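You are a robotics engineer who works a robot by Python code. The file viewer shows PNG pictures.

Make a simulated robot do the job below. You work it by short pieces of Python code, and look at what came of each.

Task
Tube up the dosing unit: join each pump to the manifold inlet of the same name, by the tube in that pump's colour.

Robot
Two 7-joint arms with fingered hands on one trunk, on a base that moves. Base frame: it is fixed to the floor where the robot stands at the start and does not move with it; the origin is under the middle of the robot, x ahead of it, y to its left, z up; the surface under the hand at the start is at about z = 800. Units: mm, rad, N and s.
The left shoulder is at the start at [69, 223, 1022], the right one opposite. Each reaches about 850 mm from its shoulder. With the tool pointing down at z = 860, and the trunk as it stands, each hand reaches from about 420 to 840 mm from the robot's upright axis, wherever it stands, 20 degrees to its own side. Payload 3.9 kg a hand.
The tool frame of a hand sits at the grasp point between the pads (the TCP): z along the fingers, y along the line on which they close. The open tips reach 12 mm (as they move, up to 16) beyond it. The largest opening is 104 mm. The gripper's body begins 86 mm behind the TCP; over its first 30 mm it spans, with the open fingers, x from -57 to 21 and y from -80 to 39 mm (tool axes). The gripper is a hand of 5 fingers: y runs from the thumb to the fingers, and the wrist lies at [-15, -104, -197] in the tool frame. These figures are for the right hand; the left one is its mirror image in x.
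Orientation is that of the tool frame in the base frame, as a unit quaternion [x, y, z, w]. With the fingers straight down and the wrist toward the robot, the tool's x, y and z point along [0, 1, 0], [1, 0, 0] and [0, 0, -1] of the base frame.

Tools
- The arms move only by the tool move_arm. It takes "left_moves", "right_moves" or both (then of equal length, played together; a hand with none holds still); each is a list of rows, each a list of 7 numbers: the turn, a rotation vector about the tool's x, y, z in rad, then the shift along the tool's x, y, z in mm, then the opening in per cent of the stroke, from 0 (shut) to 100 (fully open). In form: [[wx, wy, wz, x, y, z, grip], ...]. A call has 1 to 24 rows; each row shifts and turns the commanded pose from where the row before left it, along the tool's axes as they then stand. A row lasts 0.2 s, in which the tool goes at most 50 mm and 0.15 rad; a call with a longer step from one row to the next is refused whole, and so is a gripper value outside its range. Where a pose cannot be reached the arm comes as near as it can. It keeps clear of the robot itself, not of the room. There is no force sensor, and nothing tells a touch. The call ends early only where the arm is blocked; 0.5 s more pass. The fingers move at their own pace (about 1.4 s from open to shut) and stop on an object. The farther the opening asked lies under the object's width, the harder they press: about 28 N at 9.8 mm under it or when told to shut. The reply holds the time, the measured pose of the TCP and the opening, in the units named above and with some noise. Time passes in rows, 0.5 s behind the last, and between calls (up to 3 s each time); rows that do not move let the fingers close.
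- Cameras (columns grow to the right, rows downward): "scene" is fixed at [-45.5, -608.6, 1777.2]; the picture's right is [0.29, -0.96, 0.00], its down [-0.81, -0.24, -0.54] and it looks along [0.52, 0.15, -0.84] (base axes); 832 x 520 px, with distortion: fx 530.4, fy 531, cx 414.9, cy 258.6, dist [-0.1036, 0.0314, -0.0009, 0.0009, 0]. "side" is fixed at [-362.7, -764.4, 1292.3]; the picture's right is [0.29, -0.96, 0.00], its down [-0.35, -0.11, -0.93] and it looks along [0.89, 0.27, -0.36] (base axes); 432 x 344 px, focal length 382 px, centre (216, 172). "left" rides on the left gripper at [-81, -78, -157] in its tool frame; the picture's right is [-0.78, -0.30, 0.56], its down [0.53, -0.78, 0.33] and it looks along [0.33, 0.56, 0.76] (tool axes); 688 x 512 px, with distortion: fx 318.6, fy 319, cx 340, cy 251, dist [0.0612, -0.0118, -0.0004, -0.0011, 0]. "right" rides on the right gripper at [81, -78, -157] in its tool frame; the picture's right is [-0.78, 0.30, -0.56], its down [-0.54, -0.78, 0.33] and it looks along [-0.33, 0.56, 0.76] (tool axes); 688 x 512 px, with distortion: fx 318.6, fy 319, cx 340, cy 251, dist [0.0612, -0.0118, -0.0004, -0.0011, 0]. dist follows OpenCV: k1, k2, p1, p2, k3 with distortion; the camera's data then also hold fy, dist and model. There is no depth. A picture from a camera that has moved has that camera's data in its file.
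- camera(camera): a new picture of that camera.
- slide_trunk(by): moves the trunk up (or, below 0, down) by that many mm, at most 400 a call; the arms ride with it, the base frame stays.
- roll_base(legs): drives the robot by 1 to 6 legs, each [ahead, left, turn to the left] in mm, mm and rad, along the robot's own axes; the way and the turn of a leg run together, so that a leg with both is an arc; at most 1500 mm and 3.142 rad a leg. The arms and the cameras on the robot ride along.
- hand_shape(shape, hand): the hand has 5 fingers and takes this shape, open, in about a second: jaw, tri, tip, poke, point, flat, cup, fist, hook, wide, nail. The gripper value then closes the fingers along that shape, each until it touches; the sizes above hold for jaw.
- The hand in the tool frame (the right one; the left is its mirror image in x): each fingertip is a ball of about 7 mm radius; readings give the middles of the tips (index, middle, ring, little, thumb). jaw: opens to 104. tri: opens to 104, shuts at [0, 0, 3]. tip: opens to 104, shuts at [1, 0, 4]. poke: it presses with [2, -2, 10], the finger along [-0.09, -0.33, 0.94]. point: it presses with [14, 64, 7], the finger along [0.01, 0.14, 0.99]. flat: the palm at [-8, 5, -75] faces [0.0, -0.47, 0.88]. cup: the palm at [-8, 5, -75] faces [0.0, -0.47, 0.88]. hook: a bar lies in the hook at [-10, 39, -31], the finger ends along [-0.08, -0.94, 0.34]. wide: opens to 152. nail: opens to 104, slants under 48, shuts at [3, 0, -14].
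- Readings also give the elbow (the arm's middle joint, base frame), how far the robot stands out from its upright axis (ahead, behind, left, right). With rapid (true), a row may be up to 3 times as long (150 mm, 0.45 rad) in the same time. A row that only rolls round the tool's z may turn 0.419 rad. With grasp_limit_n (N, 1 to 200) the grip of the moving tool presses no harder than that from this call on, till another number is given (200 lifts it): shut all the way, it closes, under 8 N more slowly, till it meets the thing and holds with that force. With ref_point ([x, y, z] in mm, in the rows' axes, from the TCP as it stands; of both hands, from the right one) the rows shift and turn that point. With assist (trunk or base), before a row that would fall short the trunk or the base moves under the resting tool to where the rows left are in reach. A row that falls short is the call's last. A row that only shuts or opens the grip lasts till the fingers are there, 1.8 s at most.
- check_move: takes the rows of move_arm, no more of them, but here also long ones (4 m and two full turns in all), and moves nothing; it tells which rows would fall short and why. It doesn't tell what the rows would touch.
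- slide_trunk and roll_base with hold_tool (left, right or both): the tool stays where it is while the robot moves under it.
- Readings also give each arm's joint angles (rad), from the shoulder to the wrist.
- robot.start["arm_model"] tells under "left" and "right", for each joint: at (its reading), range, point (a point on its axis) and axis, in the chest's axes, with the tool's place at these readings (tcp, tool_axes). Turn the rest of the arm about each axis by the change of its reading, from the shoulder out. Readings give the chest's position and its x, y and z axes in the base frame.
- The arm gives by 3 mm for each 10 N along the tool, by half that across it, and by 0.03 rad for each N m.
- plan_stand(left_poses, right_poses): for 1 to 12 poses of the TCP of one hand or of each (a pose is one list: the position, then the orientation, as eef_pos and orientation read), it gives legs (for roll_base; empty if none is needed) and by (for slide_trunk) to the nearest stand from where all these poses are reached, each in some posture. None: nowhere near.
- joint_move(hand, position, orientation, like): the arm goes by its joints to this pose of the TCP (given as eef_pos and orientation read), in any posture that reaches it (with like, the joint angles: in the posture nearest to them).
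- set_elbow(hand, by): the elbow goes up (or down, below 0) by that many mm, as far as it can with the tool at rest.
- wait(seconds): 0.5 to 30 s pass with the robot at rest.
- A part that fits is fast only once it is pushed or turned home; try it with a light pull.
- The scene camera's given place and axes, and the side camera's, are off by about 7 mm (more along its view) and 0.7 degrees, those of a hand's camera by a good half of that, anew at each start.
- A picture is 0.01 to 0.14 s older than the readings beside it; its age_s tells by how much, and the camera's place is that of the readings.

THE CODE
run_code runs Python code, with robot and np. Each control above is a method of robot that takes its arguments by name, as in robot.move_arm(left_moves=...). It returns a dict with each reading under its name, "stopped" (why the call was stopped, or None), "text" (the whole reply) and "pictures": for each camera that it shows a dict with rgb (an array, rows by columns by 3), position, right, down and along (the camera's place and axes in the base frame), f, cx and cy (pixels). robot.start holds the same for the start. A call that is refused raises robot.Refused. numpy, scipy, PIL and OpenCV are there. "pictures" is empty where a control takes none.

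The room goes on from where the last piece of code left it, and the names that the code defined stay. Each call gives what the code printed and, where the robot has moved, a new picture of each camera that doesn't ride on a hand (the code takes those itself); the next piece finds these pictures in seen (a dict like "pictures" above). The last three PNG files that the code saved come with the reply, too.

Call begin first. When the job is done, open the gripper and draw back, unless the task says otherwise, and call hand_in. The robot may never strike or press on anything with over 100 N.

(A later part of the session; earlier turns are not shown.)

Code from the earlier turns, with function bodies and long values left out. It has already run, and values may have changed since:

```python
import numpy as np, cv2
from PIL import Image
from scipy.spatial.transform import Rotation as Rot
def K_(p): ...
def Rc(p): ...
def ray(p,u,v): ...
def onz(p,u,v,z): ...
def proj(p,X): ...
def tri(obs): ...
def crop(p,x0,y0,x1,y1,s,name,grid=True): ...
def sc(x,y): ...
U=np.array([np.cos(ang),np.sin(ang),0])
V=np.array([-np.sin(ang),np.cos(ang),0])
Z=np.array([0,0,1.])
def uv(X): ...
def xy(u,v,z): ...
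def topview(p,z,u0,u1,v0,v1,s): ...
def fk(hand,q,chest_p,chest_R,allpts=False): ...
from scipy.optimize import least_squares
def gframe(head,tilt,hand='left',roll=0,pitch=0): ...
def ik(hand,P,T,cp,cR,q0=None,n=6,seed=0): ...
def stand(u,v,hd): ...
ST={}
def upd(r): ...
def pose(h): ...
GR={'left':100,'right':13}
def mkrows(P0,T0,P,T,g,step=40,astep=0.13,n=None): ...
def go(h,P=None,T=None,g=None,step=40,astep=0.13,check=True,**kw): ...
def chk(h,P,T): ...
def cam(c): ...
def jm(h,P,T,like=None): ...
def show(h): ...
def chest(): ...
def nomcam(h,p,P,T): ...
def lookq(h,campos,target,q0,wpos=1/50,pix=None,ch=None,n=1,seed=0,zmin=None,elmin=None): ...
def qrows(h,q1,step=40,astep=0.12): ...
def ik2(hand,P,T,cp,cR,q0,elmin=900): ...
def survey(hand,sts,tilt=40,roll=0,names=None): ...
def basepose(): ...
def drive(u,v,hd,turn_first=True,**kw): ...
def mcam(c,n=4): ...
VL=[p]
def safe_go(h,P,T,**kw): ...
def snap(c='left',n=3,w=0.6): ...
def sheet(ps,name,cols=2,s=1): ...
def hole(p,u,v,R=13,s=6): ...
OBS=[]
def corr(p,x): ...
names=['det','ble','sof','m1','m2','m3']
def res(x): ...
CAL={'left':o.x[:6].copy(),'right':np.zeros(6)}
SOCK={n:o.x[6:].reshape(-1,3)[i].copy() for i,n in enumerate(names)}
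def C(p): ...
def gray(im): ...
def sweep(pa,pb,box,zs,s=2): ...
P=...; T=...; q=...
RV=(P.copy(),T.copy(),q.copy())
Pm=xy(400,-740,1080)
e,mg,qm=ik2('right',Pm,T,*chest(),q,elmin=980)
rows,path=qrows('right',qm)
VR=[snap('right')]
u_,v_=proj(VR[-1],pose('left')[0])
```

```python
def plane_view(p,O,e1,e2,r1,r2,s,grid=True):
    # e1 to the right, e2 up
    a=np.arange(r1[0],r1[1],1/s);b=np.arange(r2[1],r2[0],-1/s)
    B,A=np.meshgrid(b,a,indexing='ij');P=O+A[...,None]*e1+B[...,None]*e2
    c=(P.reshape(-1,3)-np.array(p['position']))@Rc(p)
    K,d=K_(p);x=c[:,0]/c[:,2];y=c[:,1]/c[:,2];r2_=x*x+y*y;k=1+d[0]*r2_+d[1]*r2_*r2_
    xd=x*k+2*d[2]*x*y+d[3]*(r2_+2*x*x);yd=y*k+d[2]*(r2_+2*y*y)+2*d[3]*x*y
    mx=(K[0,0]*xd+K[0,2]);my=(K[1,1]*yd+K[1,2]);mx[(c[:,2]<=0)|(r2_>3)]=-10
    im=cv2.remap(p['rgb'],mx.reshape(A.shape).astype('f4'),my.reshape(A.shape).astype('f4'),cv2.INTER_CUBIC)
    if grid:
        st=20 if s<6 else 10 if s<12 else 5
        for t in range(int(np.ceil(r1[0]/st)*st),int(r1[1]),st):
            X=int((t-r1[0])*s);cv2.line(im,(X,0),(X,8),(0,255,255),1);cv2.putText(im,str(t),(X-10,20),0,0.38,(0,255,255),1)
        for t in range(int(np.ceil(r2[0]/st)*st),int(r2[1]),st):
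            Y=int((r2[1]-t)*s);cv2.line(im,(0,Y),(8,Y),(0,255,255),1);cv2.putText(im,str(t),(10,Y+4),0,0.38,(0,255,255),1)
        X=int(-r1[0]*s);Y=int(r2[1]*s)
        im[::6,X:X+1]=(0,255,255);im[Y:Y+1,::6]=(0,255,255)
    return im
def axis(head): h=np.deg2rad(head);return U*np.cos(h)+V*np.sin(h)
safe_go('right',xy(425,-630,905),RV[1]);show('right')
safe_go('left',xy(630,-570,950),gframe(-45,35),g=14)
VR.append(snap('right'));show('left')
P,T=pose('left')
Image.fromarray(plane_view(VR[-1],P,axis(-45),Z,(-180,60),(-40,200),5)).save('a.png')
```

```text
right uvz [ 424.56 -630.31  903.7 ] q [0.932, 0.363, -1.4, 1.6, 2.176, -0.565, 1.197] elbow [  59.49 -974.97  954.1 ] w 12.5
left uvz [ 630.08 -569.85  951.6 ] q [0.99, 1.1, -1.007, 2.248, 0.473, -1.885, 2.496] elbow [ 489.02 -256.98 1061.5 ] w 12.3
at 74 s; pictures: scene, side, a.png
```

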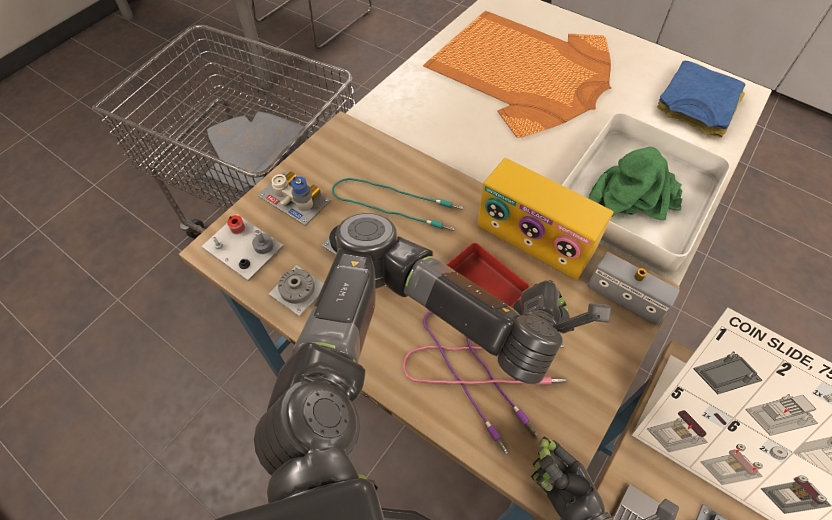

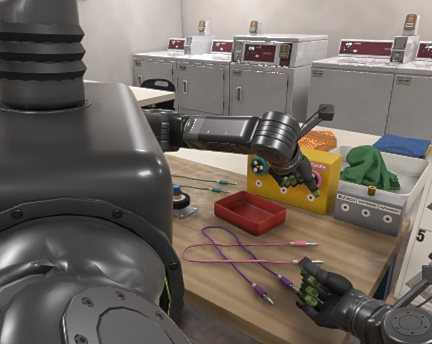

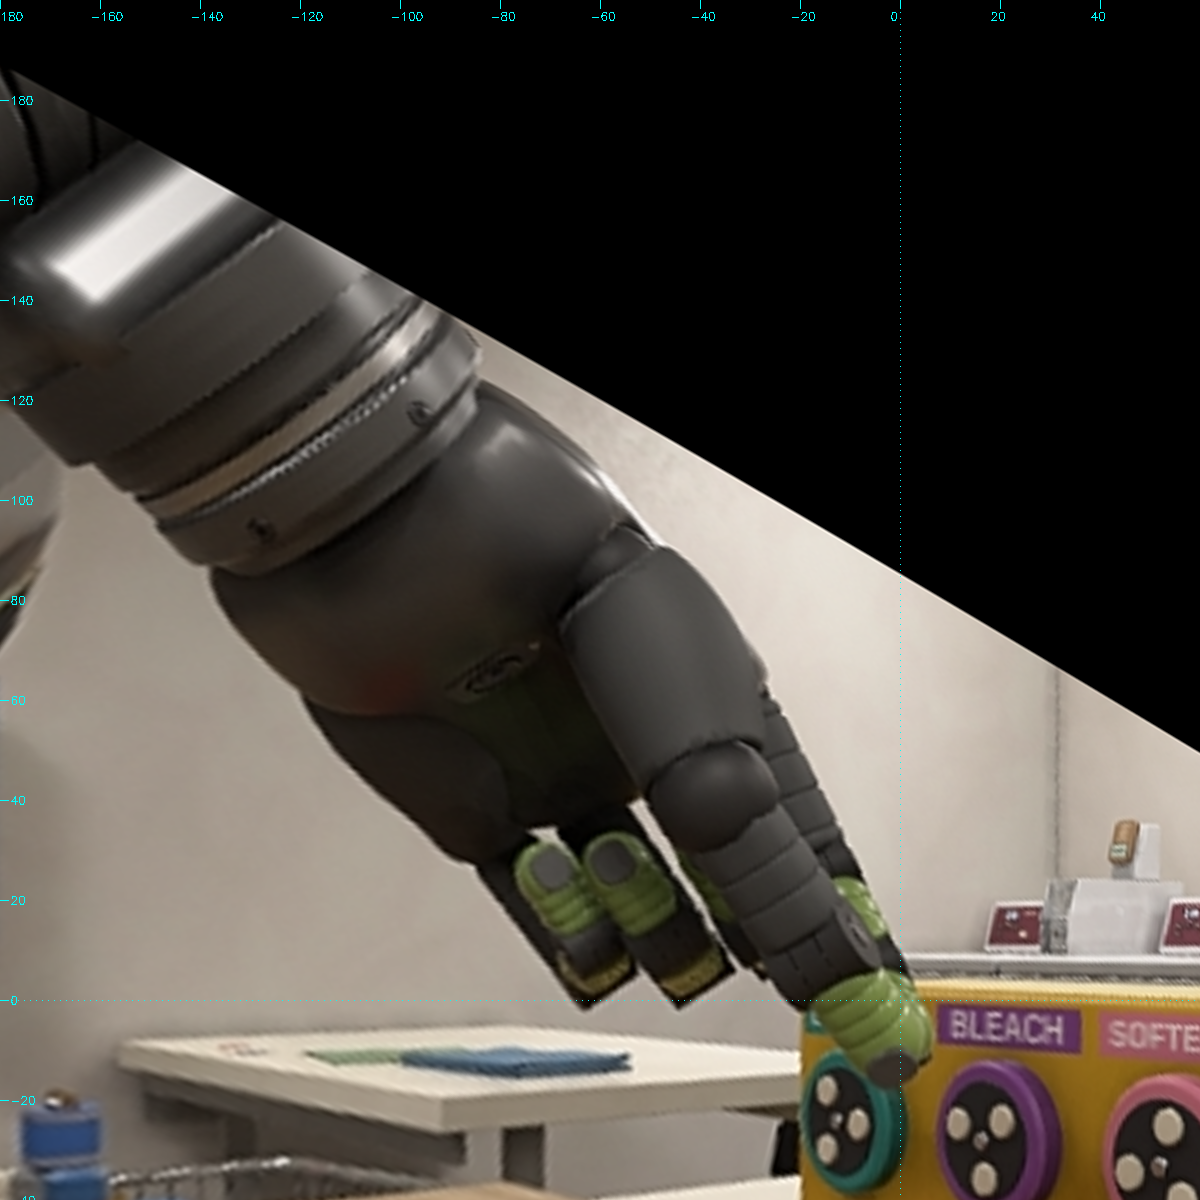

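```python
safe_go('left',xy(660,-250,960),gframe(-60,32),g=35);VL.append(snap());show('left')
qr=np.array(ST['right_joint angles']);RP=[]
for cpos,tgt,pix in [((520,-740,1000),(810,-560,838),(260,150)),((560,-700,1050),(810,-560,838),(200,220)),((560,-620,1080),(810,-560,838),(200,280)),((520,-760,950),(810,-560,838),(330,110))]:
    RP.append(lookq('right',xy(*cpos),xy(*tgt),qr,n=1,pix=pix,zmin=900,elmin=930,wpos=1/30))
    print(chk('right',*RP[-1][1:])['text'][:100])
```

```text
go: off by 3.4 mm 0.4 deg
time_s: 77.0
left_eef_pos: [544.6, -444.8, 958.2]
left_orientation: [0.606, 0.746, -0.177, 0.214]
left_grip_width: 33.1
left_shape: tip
left_fingertips: [[-0.1, 25.1, 4.7], [7.7, -3.6, -47.6], [24.9, -7.0, -54.0], [36.5, -7.4, -62.4], [0.0, -25.6, 2.5]]
left_joint angles: [0.763, 2.239, -1.337, 2.063, 0.71, -0.305, 2.182]
left_elbow: [231.5, -190.8, 1301.2]
right_eef_pos: [203.1, -731.6, 904.2]
ri
left uvz [ 657.19 -250.25  958.1 ] q [0.763, 2.239, -1.337, 2.063, 0.71, -0.305, 2.182] elbow [ 279.89 -107.97 1301.2 ] w 33.1
cost 0.07 q [0.91, -0.06, -1.23, 1.27, 1.08, -0.5, 2.0] tcp [ 586.35 -589.07  899.88] cam [ 519.87 -741.02 1000.57] elbow [ 152.1  -866.44  943.09] wrist [ 424.21 -733.52  953.14]
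every row is in reach
right fingertips at the last pose, as now bent (base frame): [[372.0, -761.0, 
cost 0.1 q [1.32, -0.21, -1.42, 0.75, 1.31, -0.46, 0.51] tcp [ 677.69 -708.66  899.78] cam [ 557.63 -699.9  1051.96] elbow [ 223.84 -860.96 1060.54] wrist [ 518.35 -796.82 1029.5 ]
every row is in reach
right fingertips at the last pose, as now bent (base frame): [[429.0, -895.0, 
cost 0.12 q [1.32, -0.25, -1.45, 1.01, 0.45, -0.71, 1.53] tcp [ 678.82 -663.71  933.98] cam [ 558.88 -620.7  1080.33] elbow [ 228.78 -847.96 1060.2 ] wrist [ 494.08 -701.7  1054.06]
every row is in reach
right fingertips at the last pose, as now bent (base frame): [[440.0, -854.0, 
cost 0.08 q [0.85, -0.13, -1.21, 1.19, 1.89, -0.12, 1.75] tcp [ 614.06 -591.92  967.81] cam [ 519.29 -760.38  950.72] elbow [ 153.52 -838.37  929.95] wrist [ 427.66 -709.32  929.51]
every row is in reach
right fingertips at the last pose, as now bent (base frame): [[398.0, -762.0,
at 78 s; pictures: scene, side
```

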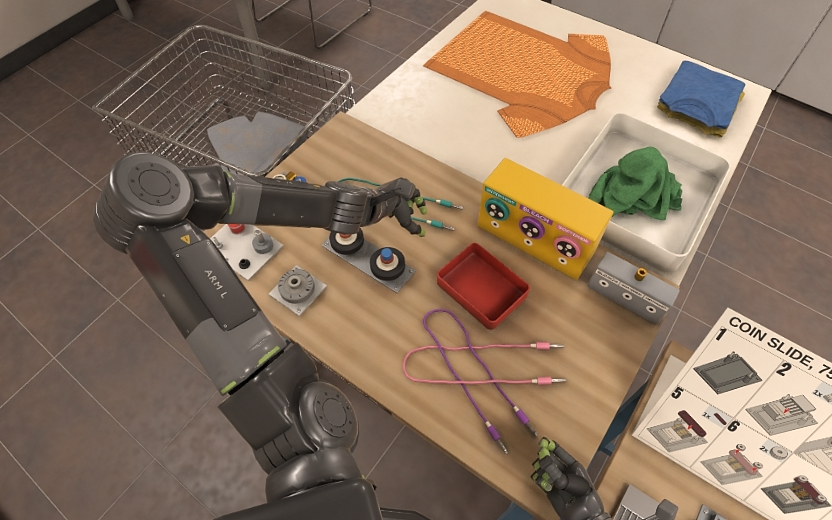

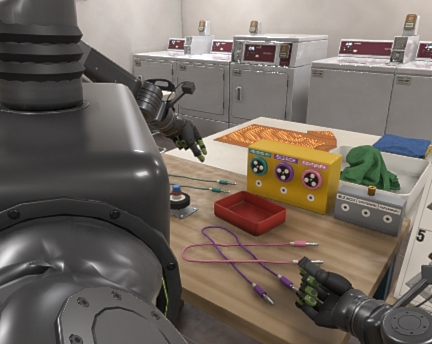

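```python
n0=len(VR)
for k,off in [(3,(0,0,10)),(0,(0,0,10)),(2,(0,40,0))]:
    if safe_go('right',RP[k][1]+xy(*off),RP[k][2]):
        VR.append(snap('right'));show('right')
sheet(VR[n0-1:],'a.png')
```

```text
go: off by 3.1 mm 0.4 deg
time_s: 79.9
left_eef_pos: [545.3, -444.9, 958.0]
left_orientation: [0.606, 0.746, -0.177, 0.214]
left_grip_width: 33.1
left_shape: tip
left_fingertips: [[-0.1, 25.1, 4.7], [7.7, -3.6, -47.6], [24.9, -7.0, -54.0], [36.5, -7.4, -62.4], [0.0, -25.6, 2.5]]
left_joint angles: [0.764, 2.238, -1.337, 2.065, 0.709, -0.309, 2.182]
left_elbow: [231.5, -190.8, 1301.2]
right_eef_pos: [397.9, -757.6, 976.8]
r
right uvz [ 616.66 -593.18  977.  ] q [0.93, -0.113, -1.309, 1.199, 2.236, -0.059, 1.513] elbow [ 158.76 -854.26  947.1 ] w 12.5
right uvz [ 586.15 -587.31  912.3 ] q [1.515, -0.101, -2.053, 1.3, 2.365, 0.122, 1.592] elbow [ 215.09 -902.87 1103.1 ] w 12.5
NOT REACHABLE [ 678.82 -623.71  933.98] right hand would fall short: row 6, 7, 8, 9, 10, 11, 12 (row 6: the arm would meet the robot's body; short by 5.0 mm and 0.07 rad; another posture of the arm reaches the last pose; with assist the robot looks for a place from which the rows are in reach)
right
at 83 s; pictures: scene, side, a.png
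```

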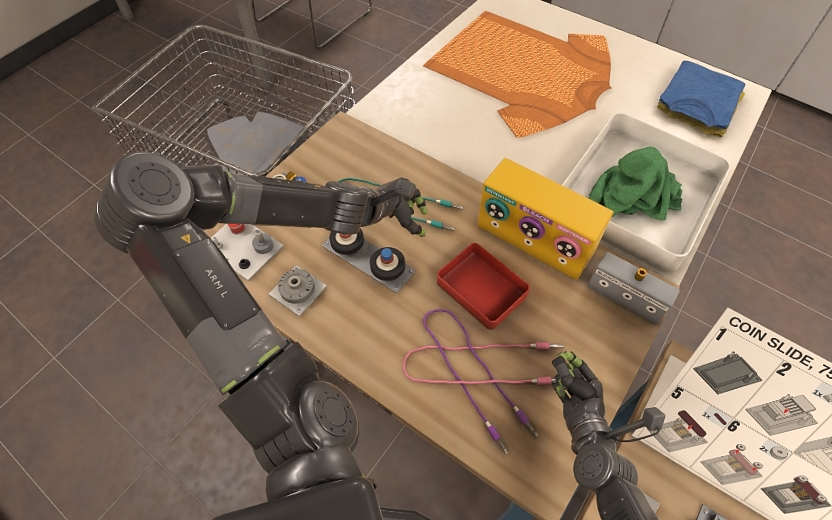

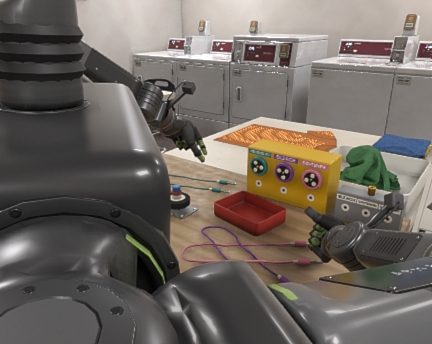

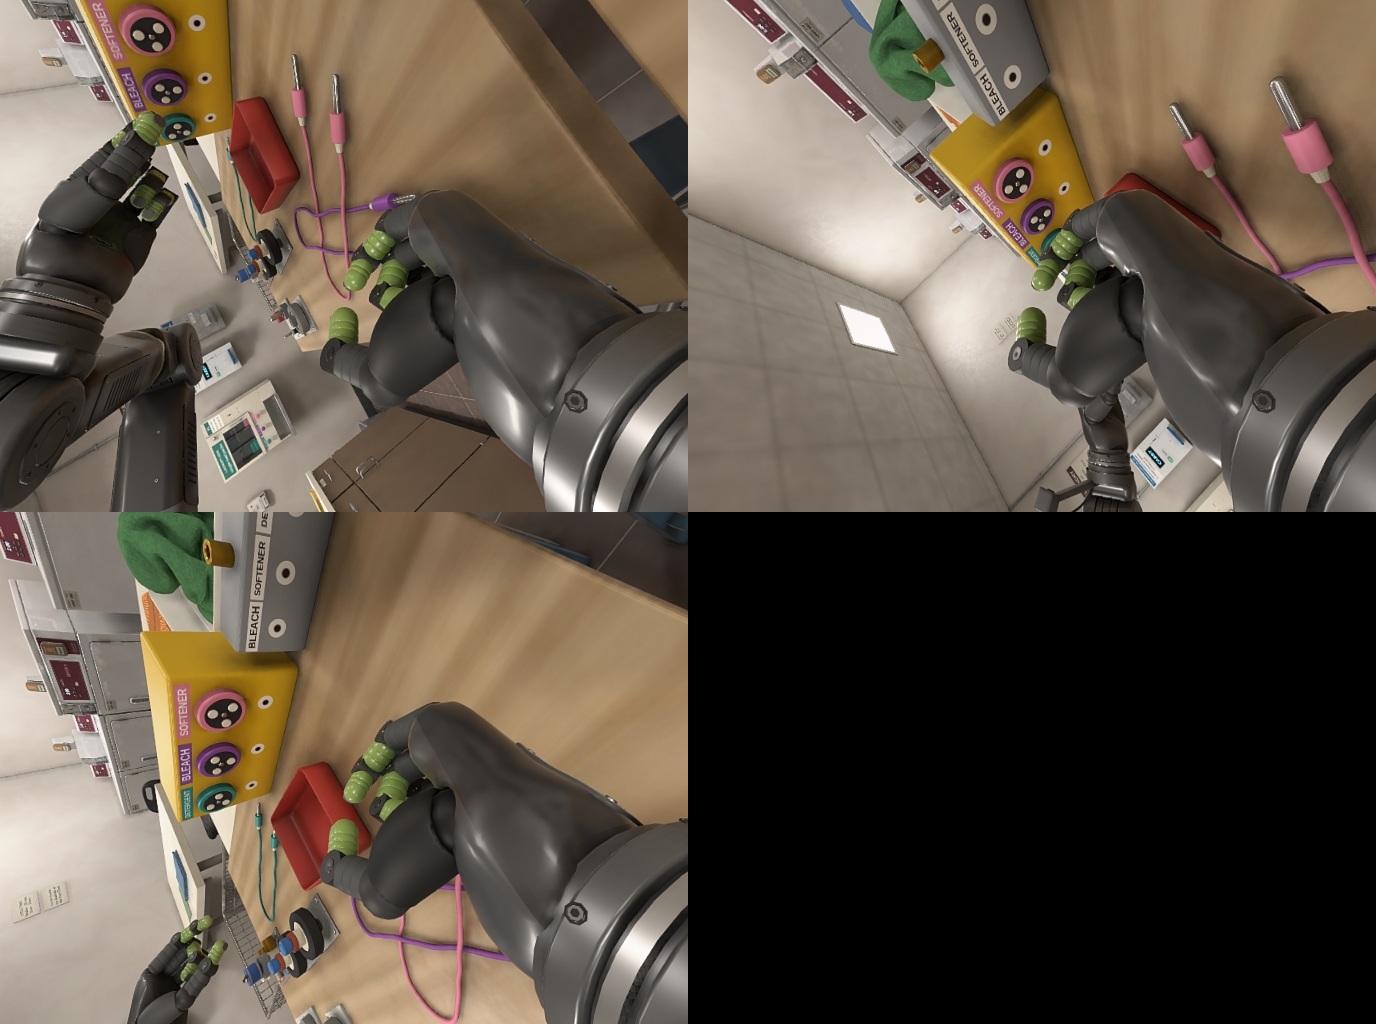

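```python
apr={0:{'sof':(298,60),'ble':(293,94),'det':(289,123)},1:{'sof':(235,15),'ble':(238,74.5),'det':(239,116)},2:{'sof':(198,24),'ble':(205,78),'det':(210,118)},
3:{'m2':(298,20),'m1':(324,77),'sof':(357,148),'ble':(375,188)},4:{'m2':(285,60),'m1':(277,116),'sof':(264,191),'ble':(257,237),'det':(251,273)}}
OB=[(VL[i],n,c) for i,n,c,a in OBS];th=[]
for i,d in apr.items():
    for n,(a,b) in d.items():
        c,ar,im=hole(VR[i],a,b);OB.append((VR[i],n,c));th.append(im)
p=VL[11]
for n in names:
    c=proj(C(p),SOCK[n])
    if 10<c[0]<678 and 10<c[1]<500:
        c2,ar,im=hole(p,*c);th.append(im);print(n,c,c2)
        if np.linalg.norm(c2-c)<3: OB.append((p,n,c2))
sheet(th,'a.png',cols=9)
def res(x):
    X=x[12:].reshape(-1,3);cs={}
    for p,n,c in OB:
        if id(p) not in cs: cs[id(p)]=corr(p,x[:6] if p['c']=='left' else x[6:12])
    return np.r_[np.concatenate([proj(cs[id(p)],X[names.index(n)])-c for p,n,c in OB]),x[:3]/4*.5,x[3:6]/.007*.5,x[6:9]/4*.5,x[9:12]/.007*.5]
sc_=np.r_[1,1,1,.003,.003,.003]
o=least_squares(res,np.r_[CAL['left'],np.zeros(6),np.array([SOCK[n] for n in names]).ravel()],x_scale=np.r_[sc_,sc_,np.ones(18)],loss='soft_l1')
print(o.x[:3],np.rad2deg(o.x[3:6]),o.x[6:9],np.rad2deg(o.x[9:12]));print(uv(o.x[12:].reshape(-1,3)))
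rr=o.fun[:-12].reshape(-1,2);print('rms',np.sqrt((rr**2).mean()))
for i,p in enumerate(VR+VL[11:]): print(i,[ (n,rr[k].round(1).tolist()) for k,(j,n,c) in enumerate(OB) if j is p])
print(np.sqrt(np.diag(np.linalg.inv(o.jac.T@o.jac)))[:18]*.5)
```

```text
det [459.2  239.01] [458.76 238.87]
ble [541.99 251.39] [541.5  251.43]
sof [636.67 265.46] [635.3  265.54]
[-3.23 -0.73  0.6 ] [-0.46  0.2   0.09] [-2.55  1.13 -8.43] [0.23 0.06 0.1 ]
[[ 812.83 -338.85  841.1 ]
 [ 811.43 -420.7   841.1 ]
 [ 809.83 -502.88  841.26]
 [ 807.73 -598.04  841.47]
 [ 806.85 -650.09  841.45]
 [ 805.5  -701.48  842.06]]
rms 0.552980491094655
0 [('sof', [-0.3, -0.1]), ('ble', [-0.2, -0.0]), ('det', [-0.1, 0.0])]
1 [('sof', [0.3, 1.0]), ('ble', [0.3, 0.7]), ('det', [0.3, 0.6])]
2 [('sof', [0.2, -1.0]), ('ble', [0.3, -0.8]), ('det', [0.2, -0.7])]
3 [('m2', [0.5, -0.6]), ('m1', [0.3, -0.7]), ('sof', [0.1, -0.9]), ('ble', [0.1, -0.9])]
4 [('m2', [-1.0, 1.4]), ('m1', [-0.8, 1.0]), ('sof', [-0.5, 0.5]), ('ble', [-0.2, 0.3]), ('det', [-0.0, 0.2])]
5 [('det', [-0.2, 0.1]), ('ble', [-0.2, -0.0]), ('sof', [0.4, -0.1])]
[0.57 0.75 0.5  0.   0.   0.   0.8  0.97 0.83 0.   0.   0.   0.36 0.33 0.76 0.37 0.31 0.7 ]
at 83 s; pictures: a.png
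```

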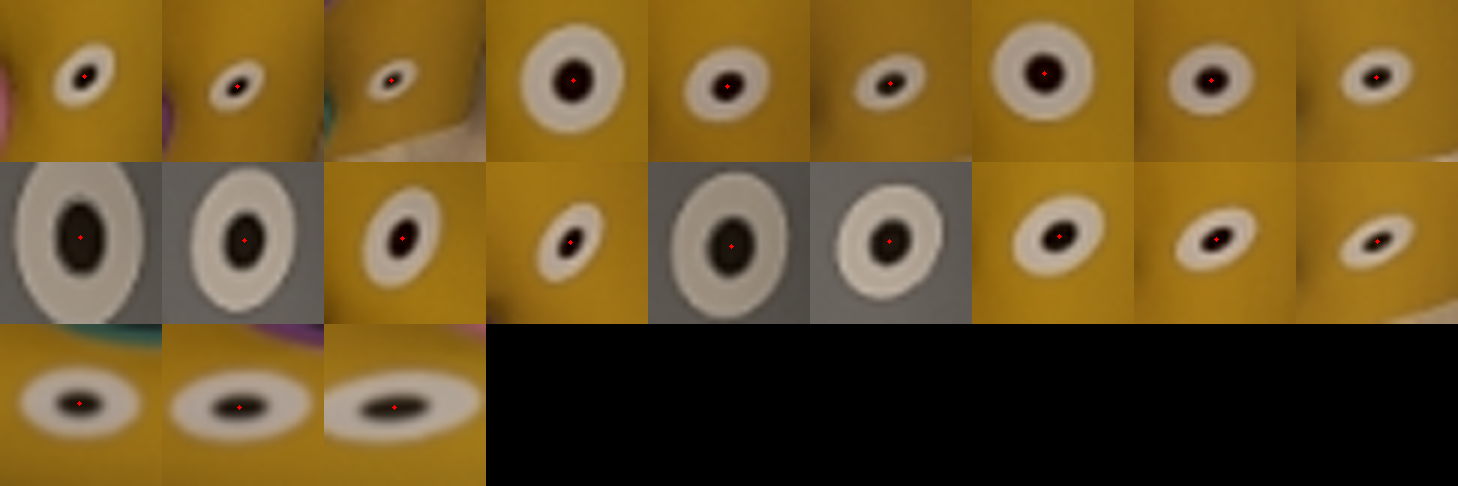

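```python
CAL_old=dict(CAL);SOCK_old=dict(SOCK)
CAL={'left':o.x[:6].copy(),'right':o.x[6:12].copy()};SOCK={n:o.x[12:].reshape(-1,3)[i].copy() for i,n in enumerate(names)}
def overlay(p,pts,box,s,name=None,lines=(),spheres=(),col=(255,0,0),pc=None):
    pc=pc or C(p);x0,y0=max(0,int(box[0])),max(0,int(box[1]));im=crop(p,*box,s,None)
    f=lambda X:((np.atleast_2d(proj(pc,X))-[x0,y0]+.5)*s).round().astype(np.int32)
    for X in pts: cv2.circle(im,tuple(map(int,f(X)[0])),2,col,-1)
    for L in lines: cv2.polylines(im,[f(np.array(L))],False,col,1,cv2.LINE_AA)
    for X,R in spheres:
        d=X-pc['position'];d/=np.linalg.norm(d);e1=np.cross(d,Z+.01);e1/=np.linalg.norm(e1);e2=np.cross(d,e1);t=np.linspace(0,6.29,40)
        cv2.polylines(im,[f(X+R*(np.outer(np.cos(t),e1)+np.outer(np.sin(t),e2)))],False,col,1,cv2.LINE_AA)
    if name: Image.fromarray(im).save(name)
    return im
p=VL[11];ft=np.array([[-0.1,25.1,4.7],[0,-25.6,2.5]]);W=p['P']+ft@p['T'].T
a=overlay(p,W,(290,230,400,390),6,spheres=[(w,7.5) for w in W]);b=overlay(p,W,(290,230,400,390),6,spheres=[(w,7.5) for w in W],pc=corr(p,CAL_old['left']))
p2=VR[1];W=VL[10]['P']+np.array([[0.4,25.1,5.4],[-0.6,-25.7,3.1]])@VL[10]['T'].T
c=overlay(p2,W,(225,110,305,190),12,spheres=[(w,7.5) for w in W])
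Image.fromarray(np.hstack([a,b,c])).save('a.png')
ims=[plane_view(C(p),xy(638,-558,808),axis(-56),axis(34),(-45,55),(-20,20),9) for p in (VL[10],VL[0],VR[1],VR[3])]
sheet(ims,'b.png')
```

```text
at 83 s; pictures: b.png
```

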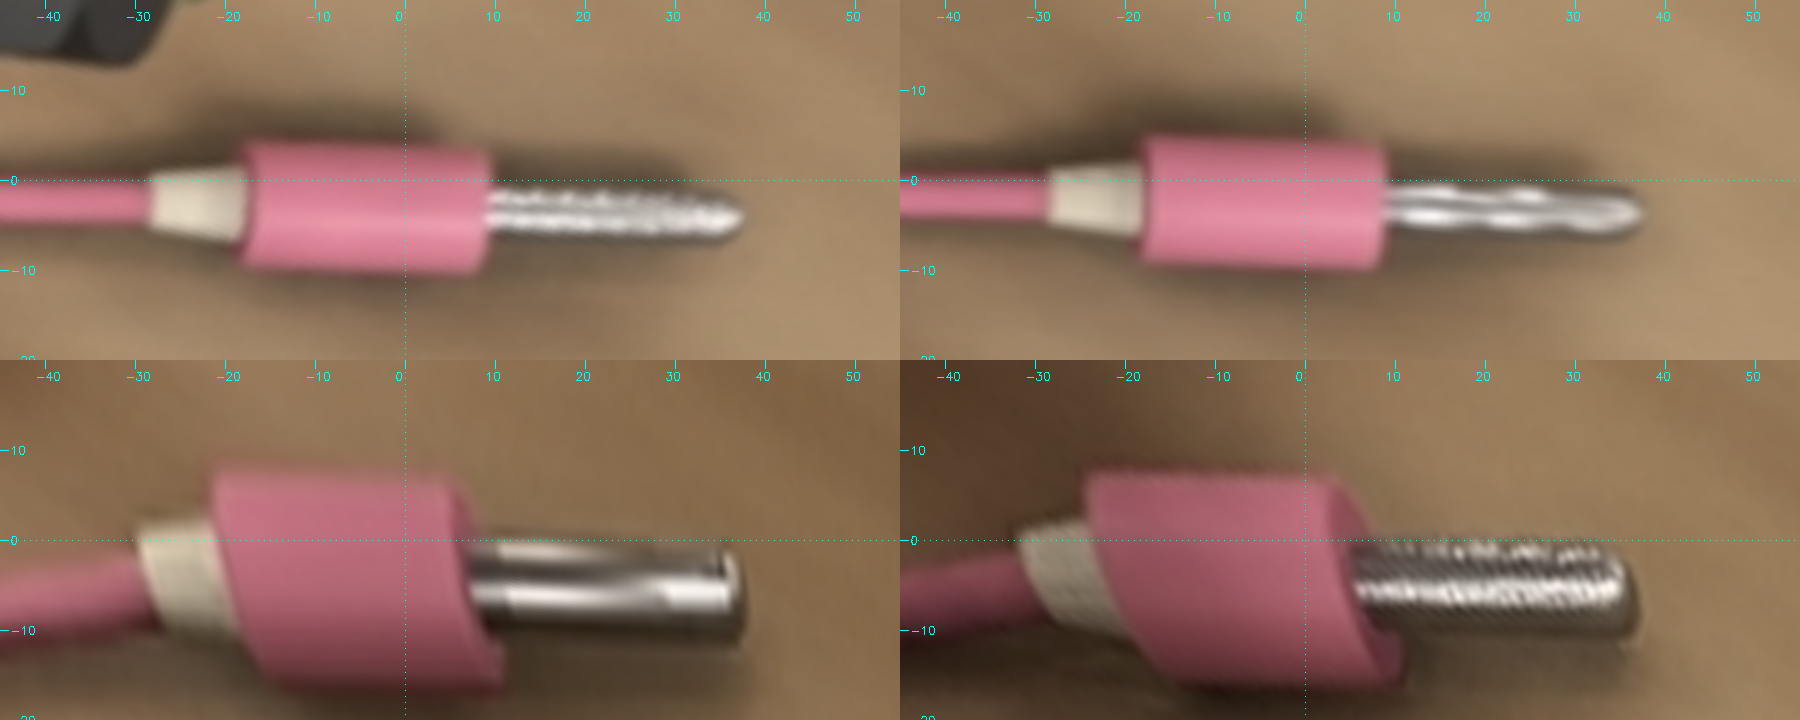

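View /workdir/runs/start0/a.png

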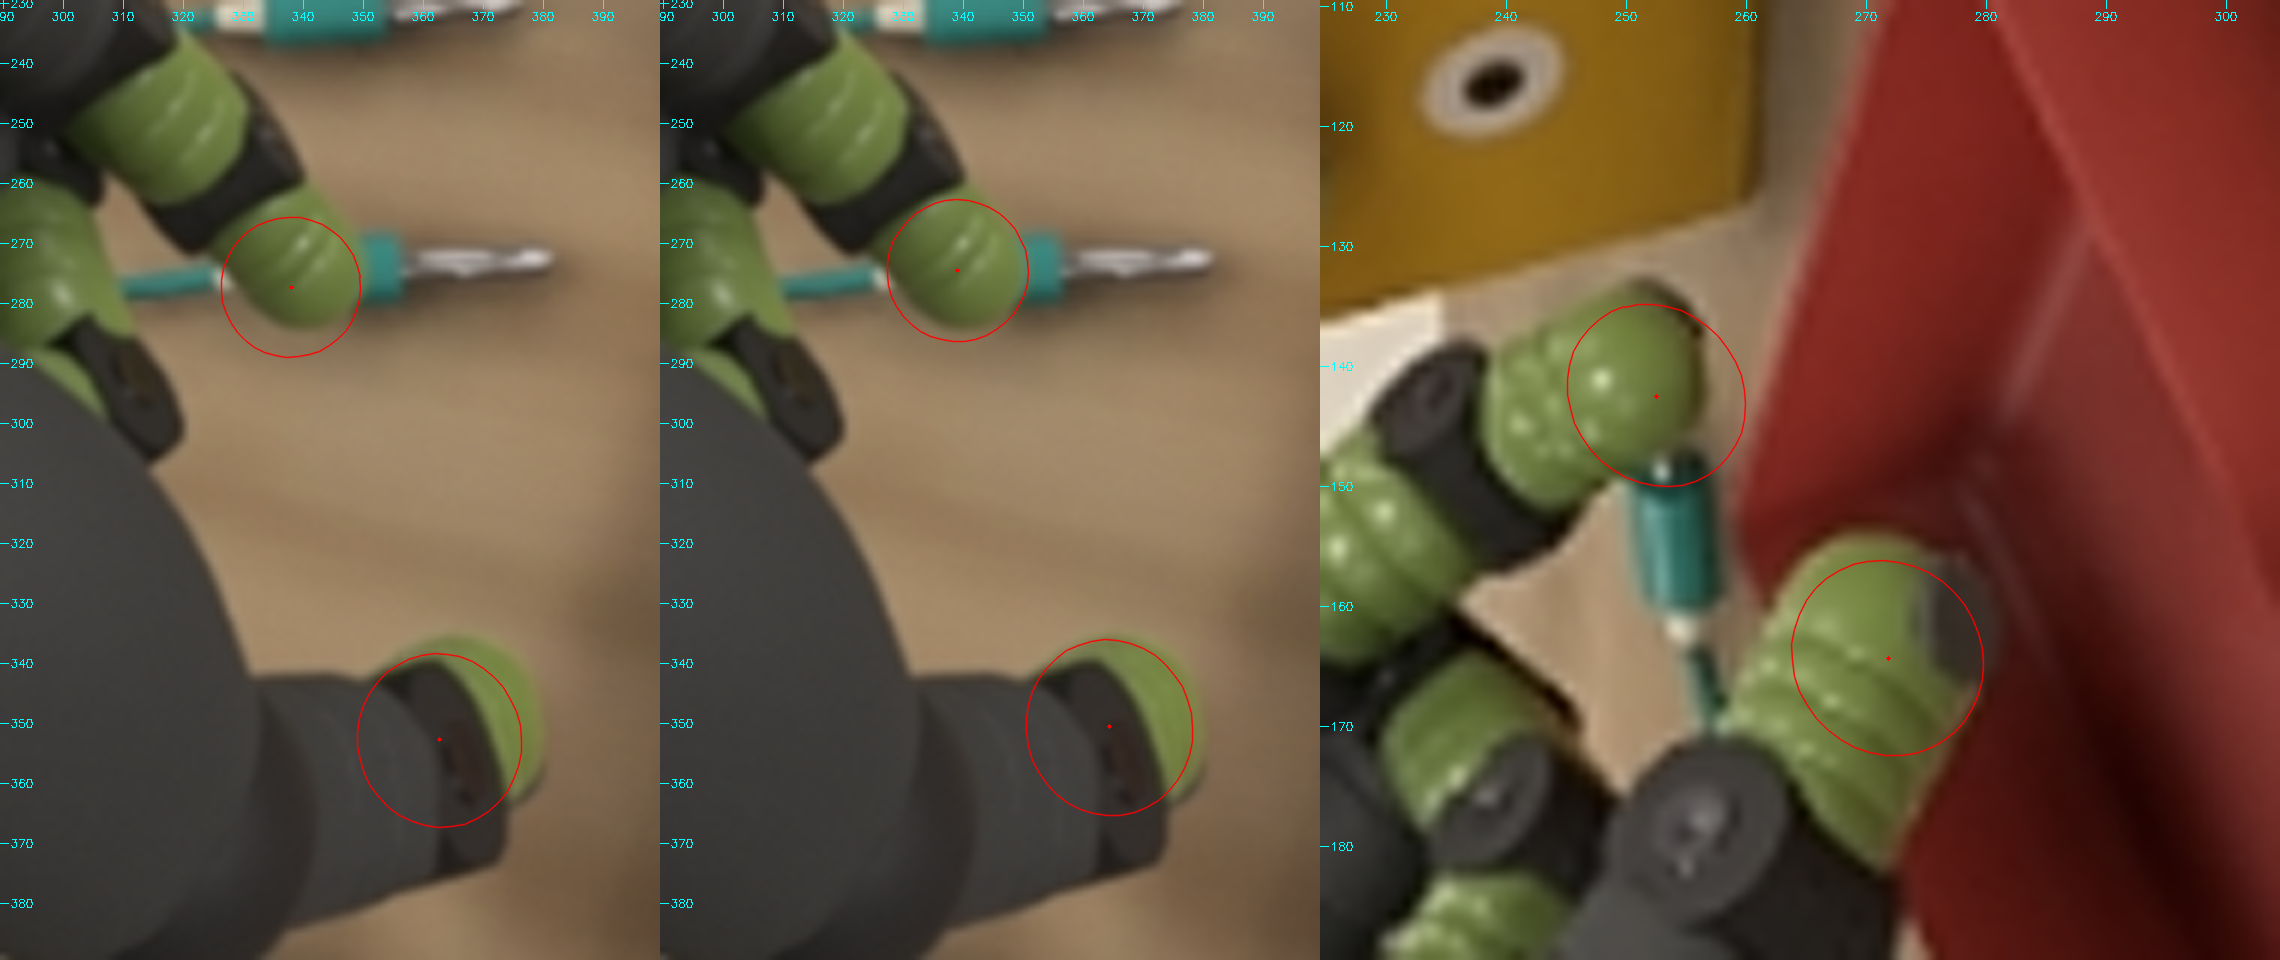

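```python
def corr(p,x,w=None):
    R=Rc(p);q=dict(p);R2=R@Rot.from_rotvec(x[3:6]).as_matrix()
    q['position']=np.array(p['position'])+R@x[:3]+(0 if w is None else w);q['right'],q['down'],q['along']=R2.T
    return q
p=VL[11];FTW=p['P']+np.array([[0.0,25.1,4.7],[0,-25.6,2.8]])@p['T'].T;FTP=np.array([[340.3,274.2],[365.7,350]])
def res(x):
    X=x[15:].reshape(-1,3);cs={}
    for p,n,c in OB:
        if id(p) not in cs: cs[id(p)]=corr(p,x[:6]) if p['c']=='left' else corr(p,x[6:12],x[12:15])
    return np.r_[np.concatenate([proj(cs[id(p)],X[names.index(n)])-c for p,n,c in OB]),(proj(cs[id(VL[11])],FTW)-FTP).ravel()*.7,x[:3]/4*.5,x[3:6]/.007*.5,x[6:9]/4*.5,x[9:12]/.007*.5,x[12:15]/4*.5]
o=least_squares(res,np.r_[CAL_old['left'],np.zeros(9),np.array([SOCK[n] for n in names]).ravel()],x_scale=np.r_[sc_,sc_,np.ones(21)],loss='soft_l1')
print(o.x[:3],np.rad2deg(o.x[3:6]),o.x[6:9],np.rad2deg(o.x[9:12]),uv(o.x[12:15]));print(uv(o.x[15:].reshape(-1,3)))
rr=o.fun[:2*len(OB)].reshape(-1,2);print('rms',np.sqrt((rr**2).mean()),o.fun[2*len(OB):2*len(OB)+4])
for i,p in enumerate(VR+VL): print(i,np.round(np.mean([rr[k] for k,(j,n,c) in enumerate(OB) if j is p],0),1),end='; ')
CAL={'left':o.x[:6].copy(),'right':o.x[6:12].copy()};WOFF={'left':np.zeros(3),'right':o.x[12:15].copy()};SOCK={n:o.x[15:].reshape(-1,3)[i].copy() for i,n in enumerate(names)}
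def C(p): return corr(p,CAL[p['c']],WOFF[p['c']])
A=np.array([uv(SOCK[n]) for n in names]);k=np.polyfit(A[:,1],A[:,0],1);HEAD=-np.rad2deg(np.arctan(k[0]));print('\nhead',HEAD)
ims=[plane_view(C(p),xy(636,-557,805),axis(-57),axis(33),(-45,55),(-20,20),9) for p in (VL[10],VL[0],VR[1],VR[3])]
ims+=[plane_view(C(p),SOCK[n],-axis(HEAD+90),Z,(-50,50),(-20,20),9) for p,n in ((VL[9],'ble'),(VR[3],'m1'))]
sheet(ims,'c.png')
```

```text
[-4.74  1.42  3.21] [-0.48  0.34  0.08] [-4.93  0.53 -8.79] [0.25 0.13 0.14] [ 0.04  2.29 -5.61]
[[ 812.71 -338.71  837.27]
 [ 811.07 -420.72  837.48]
 [ 809.33 -502.87  837.81]
 [ 807.24 -597.98  838.1 ]
 [ 806.16 -649.97  838.22]
 [ 804.91 -701.39  838.91]]
rms 0.4602613986098249 [-0.62  0.02 -0.28  0.1 ]
0 [-0.1  0. ]; 1 [0.3 0.6]; 2 [ 0. -1.]; 3 [-0.  -0.1]; 4 [-0.1  0.1]; 5 [-0.7  0.7]; 6 [ 0.6 -0.7]; 7 [0.3 0.8]; 8 [-1.1  0.1]; 9 [0.5 0.1]; 10 [-0.4 -0.4]; 11 [-0.5 -0. ]; 12 [0.1 0.2]; 13 [0.1 0.3]; 14 [ 0.2 -0.4]; 15 [-0.  0.]; 16 [0.4 0.1]; 
head -1.2292351615777788
at 83 s; pictures: c.png
```

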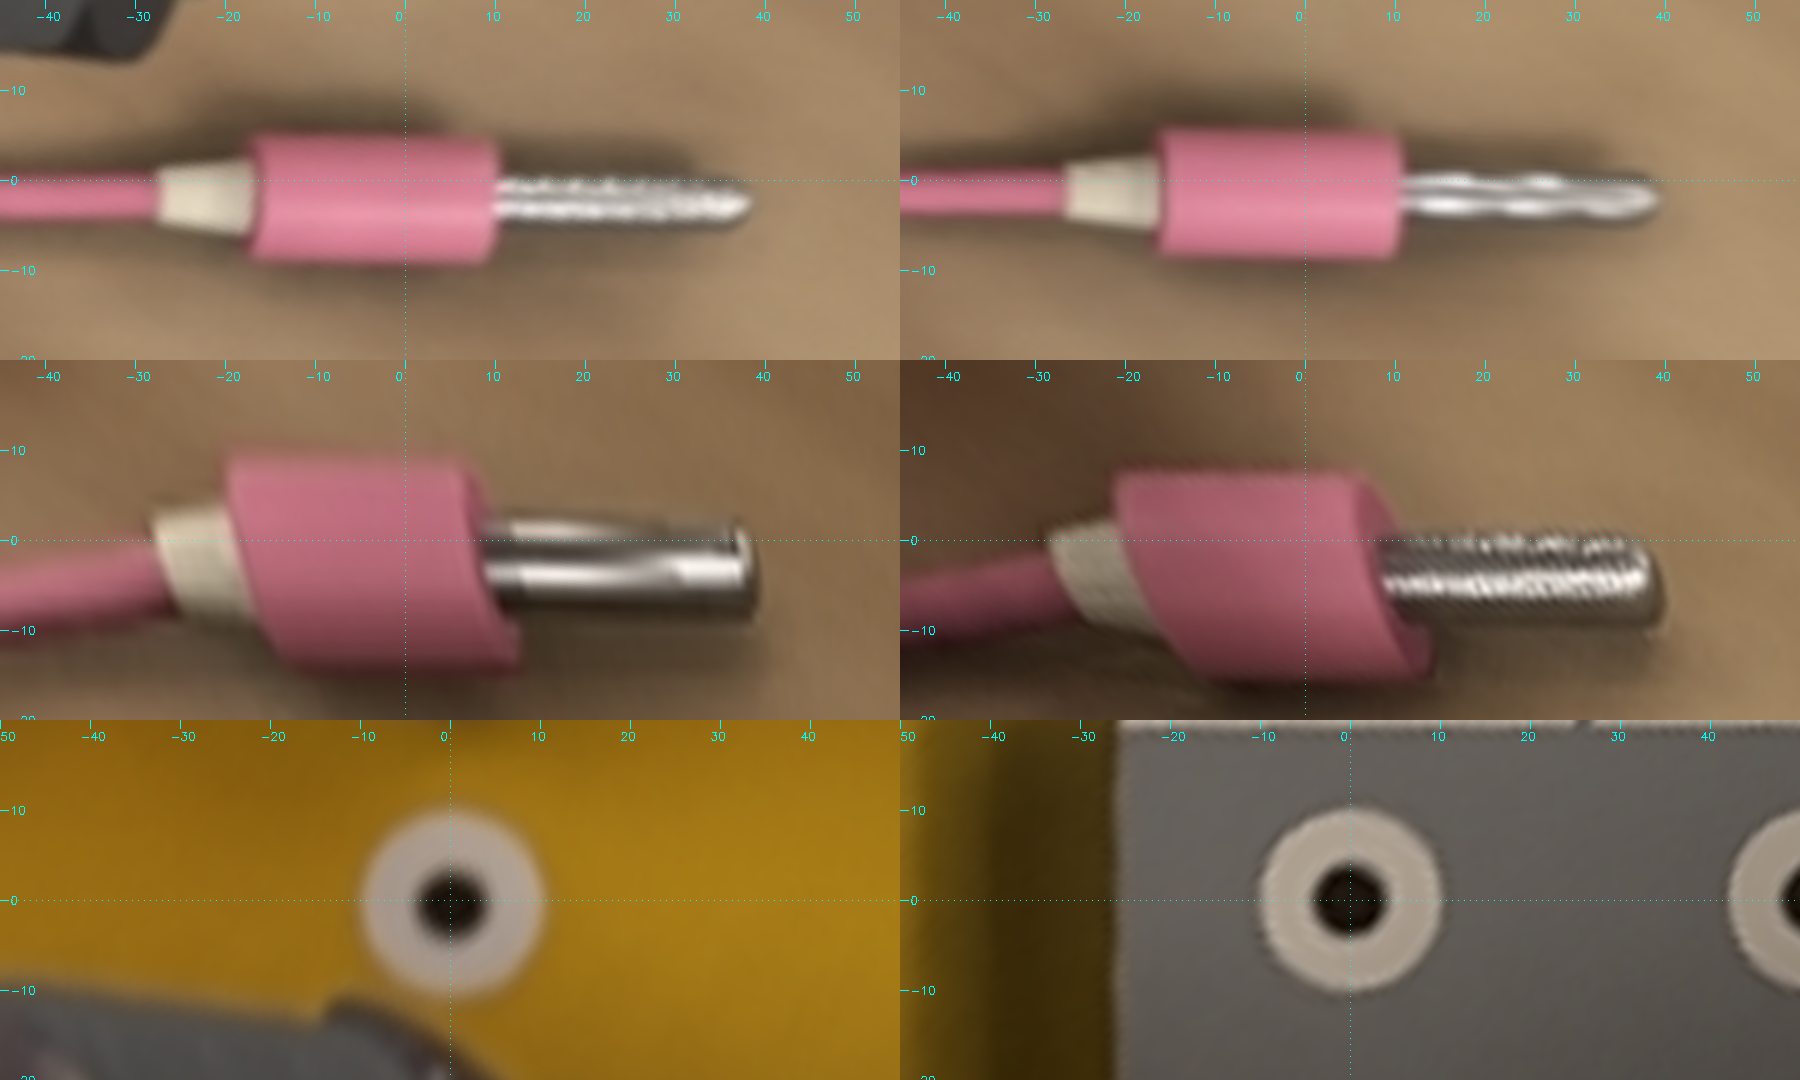

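```python
def go(h,P=None,T=None,g=None,step=40,astep=0.13,fine=0,tol=0.4,**kw):
    P0,T0=pose(h);P=P0 if P is None else np.array(P,float);T=T0 if T is None else T
    if g is not None: GR[h]=g
    for it in range(1+fine):
        P0,T0=pose(h)
        if it and np.linalg.norm(P-P0)<tol and Rot.from_matrix(T0@T.T).magnitude()<0.006: break
        rows=mkrows(P0,T0,P,T,GR[h],step,astep)
        for i in range(0,len(rows),24):
            r=upd(robot.move_arm(**{h+'_moves':rows[i:i+24]},**kw))
            if r.get('stopped'): print(r['text'][-600:]);return r
        if fine: upd(robot.wait(seconds=0.5))
    p,t=pose(h);e=np.linalg.norm(p-P);ea=np.rad2deg(Rot.from_matrix(t@T.T).magnitude())
    if e>(1 if fine else 5) or ea>2: print('go: off by',uv(p-P),'mm',round(ea,1),'deg')
    return r
TILT=32;PIN=np.array([0,0,4.])
def tcp_for(G,T): return G-T@PIN
RPARK=(xy(400,-720,960),RV[1])
safe_go('right',*RPARK);show('right')
G=xy(636,-557,805.5)-5*axis(-57)-2.1*axis(33);H=-57.5;T=gframe(H,TILT)
safe_go('left',xy(640,-480,940),T)
safe_go('left',tcp_for(G+Z*45,T),T,fine=1);show('left')
p=snap();Image.fromarray(p['rgb']).save('a.png')
Image.fromarray(plane_view(C(p),G-1.5*Z,axis(H),axis(H+90),(-60,60),(-40,40),9)).save('b.png')
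```

```text
right uvz [ 399.84 -717.58  961.8 ] q [1.115, 0.592, -1.435, 1.696, 2.443, -0.665, 1.115] elbow [   25.46 -1029.81  1014.7 ] w 12.5
go: off by [ 1.33 -0.07  1.21] mm 0.2 deg
left uvz [ 631.71 -552.23  855.1 ] q [0.742, 1.229, -1.066, 2.185, 0.321, -1.463, 2.442] elbow [ 460.55 -210.38 1058.1 ] w 33.1
at 90 s; pictures: scene, side, a.png, b.png
```

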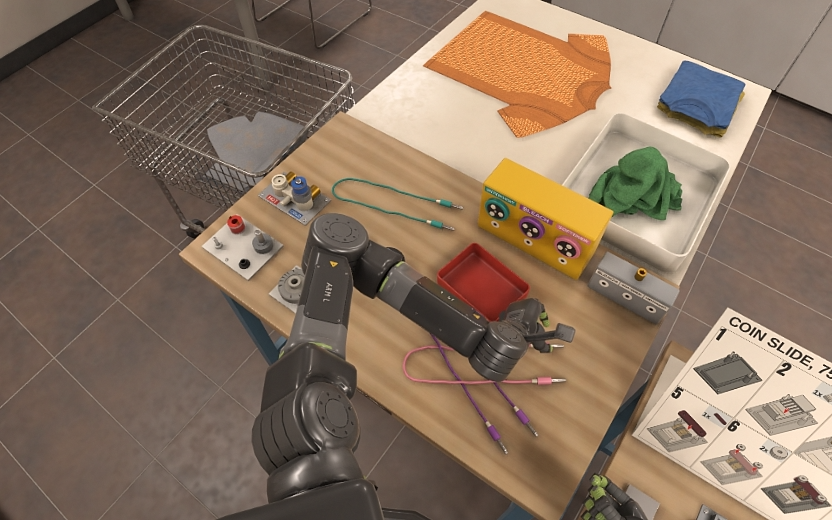

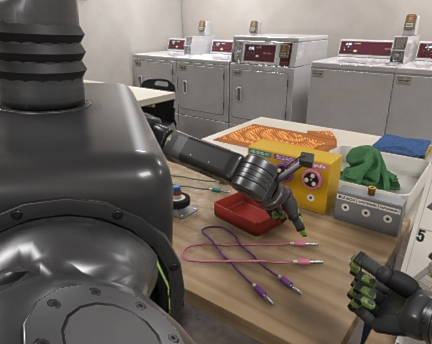

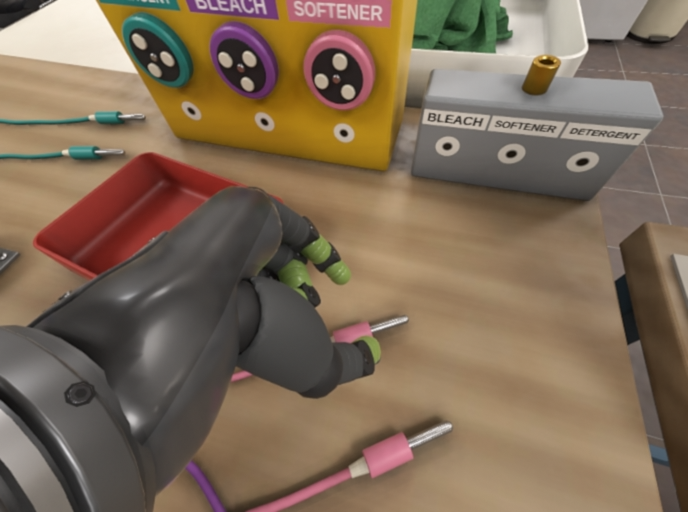

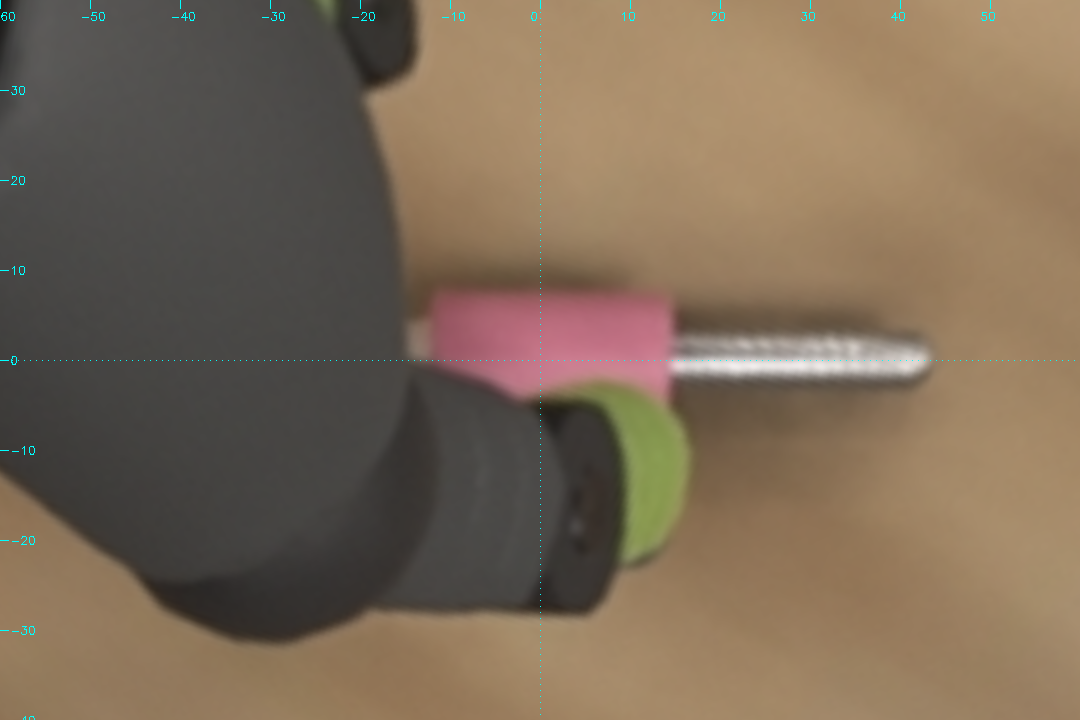

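```python
def pinch():
    P,T=pose('left');return P+T@PIN
go('left',tcp_for(G+Z*12,T),T,step=15);print(uv(pinch()-G))
upd(robot.wait(seconds=.5));print(uv(pinch()-G))
go('left',tcp_for(G+Z*0.5,T),T,step=5);print(uv(pinch()-G))
upd(robot.wait(seconds=.5));print(uv(pinch()-G),ST['left_fingertips'])
p=snap();pr=snap('right',w=0)
a=plane_view(C(p),G-1.5*Z,axis(H),axis(H+90),(-60,60),(-40,40),8)
b=plane_view(C(pr),G-1.5*Z,axis(H),Z,(-60,60),(-30,50),8)
sheet([a,b],'a.png')
```

```text
[-0.81 -1.2  12.8 ]
[-0.78 -1.29 13.  ]
[ 0.08 -0.82  4.12]
[ 0.62 -0.85  3.62] [[-0.6, 24.5, 3.4], [7.7, -3.6, -47.6], [24.9, -7.0, -54.0], [36.5, -7.4, -62.4], [-0.9, -26.8, 3.1]]
at 94 s; pictures: scene, side, a.png
```

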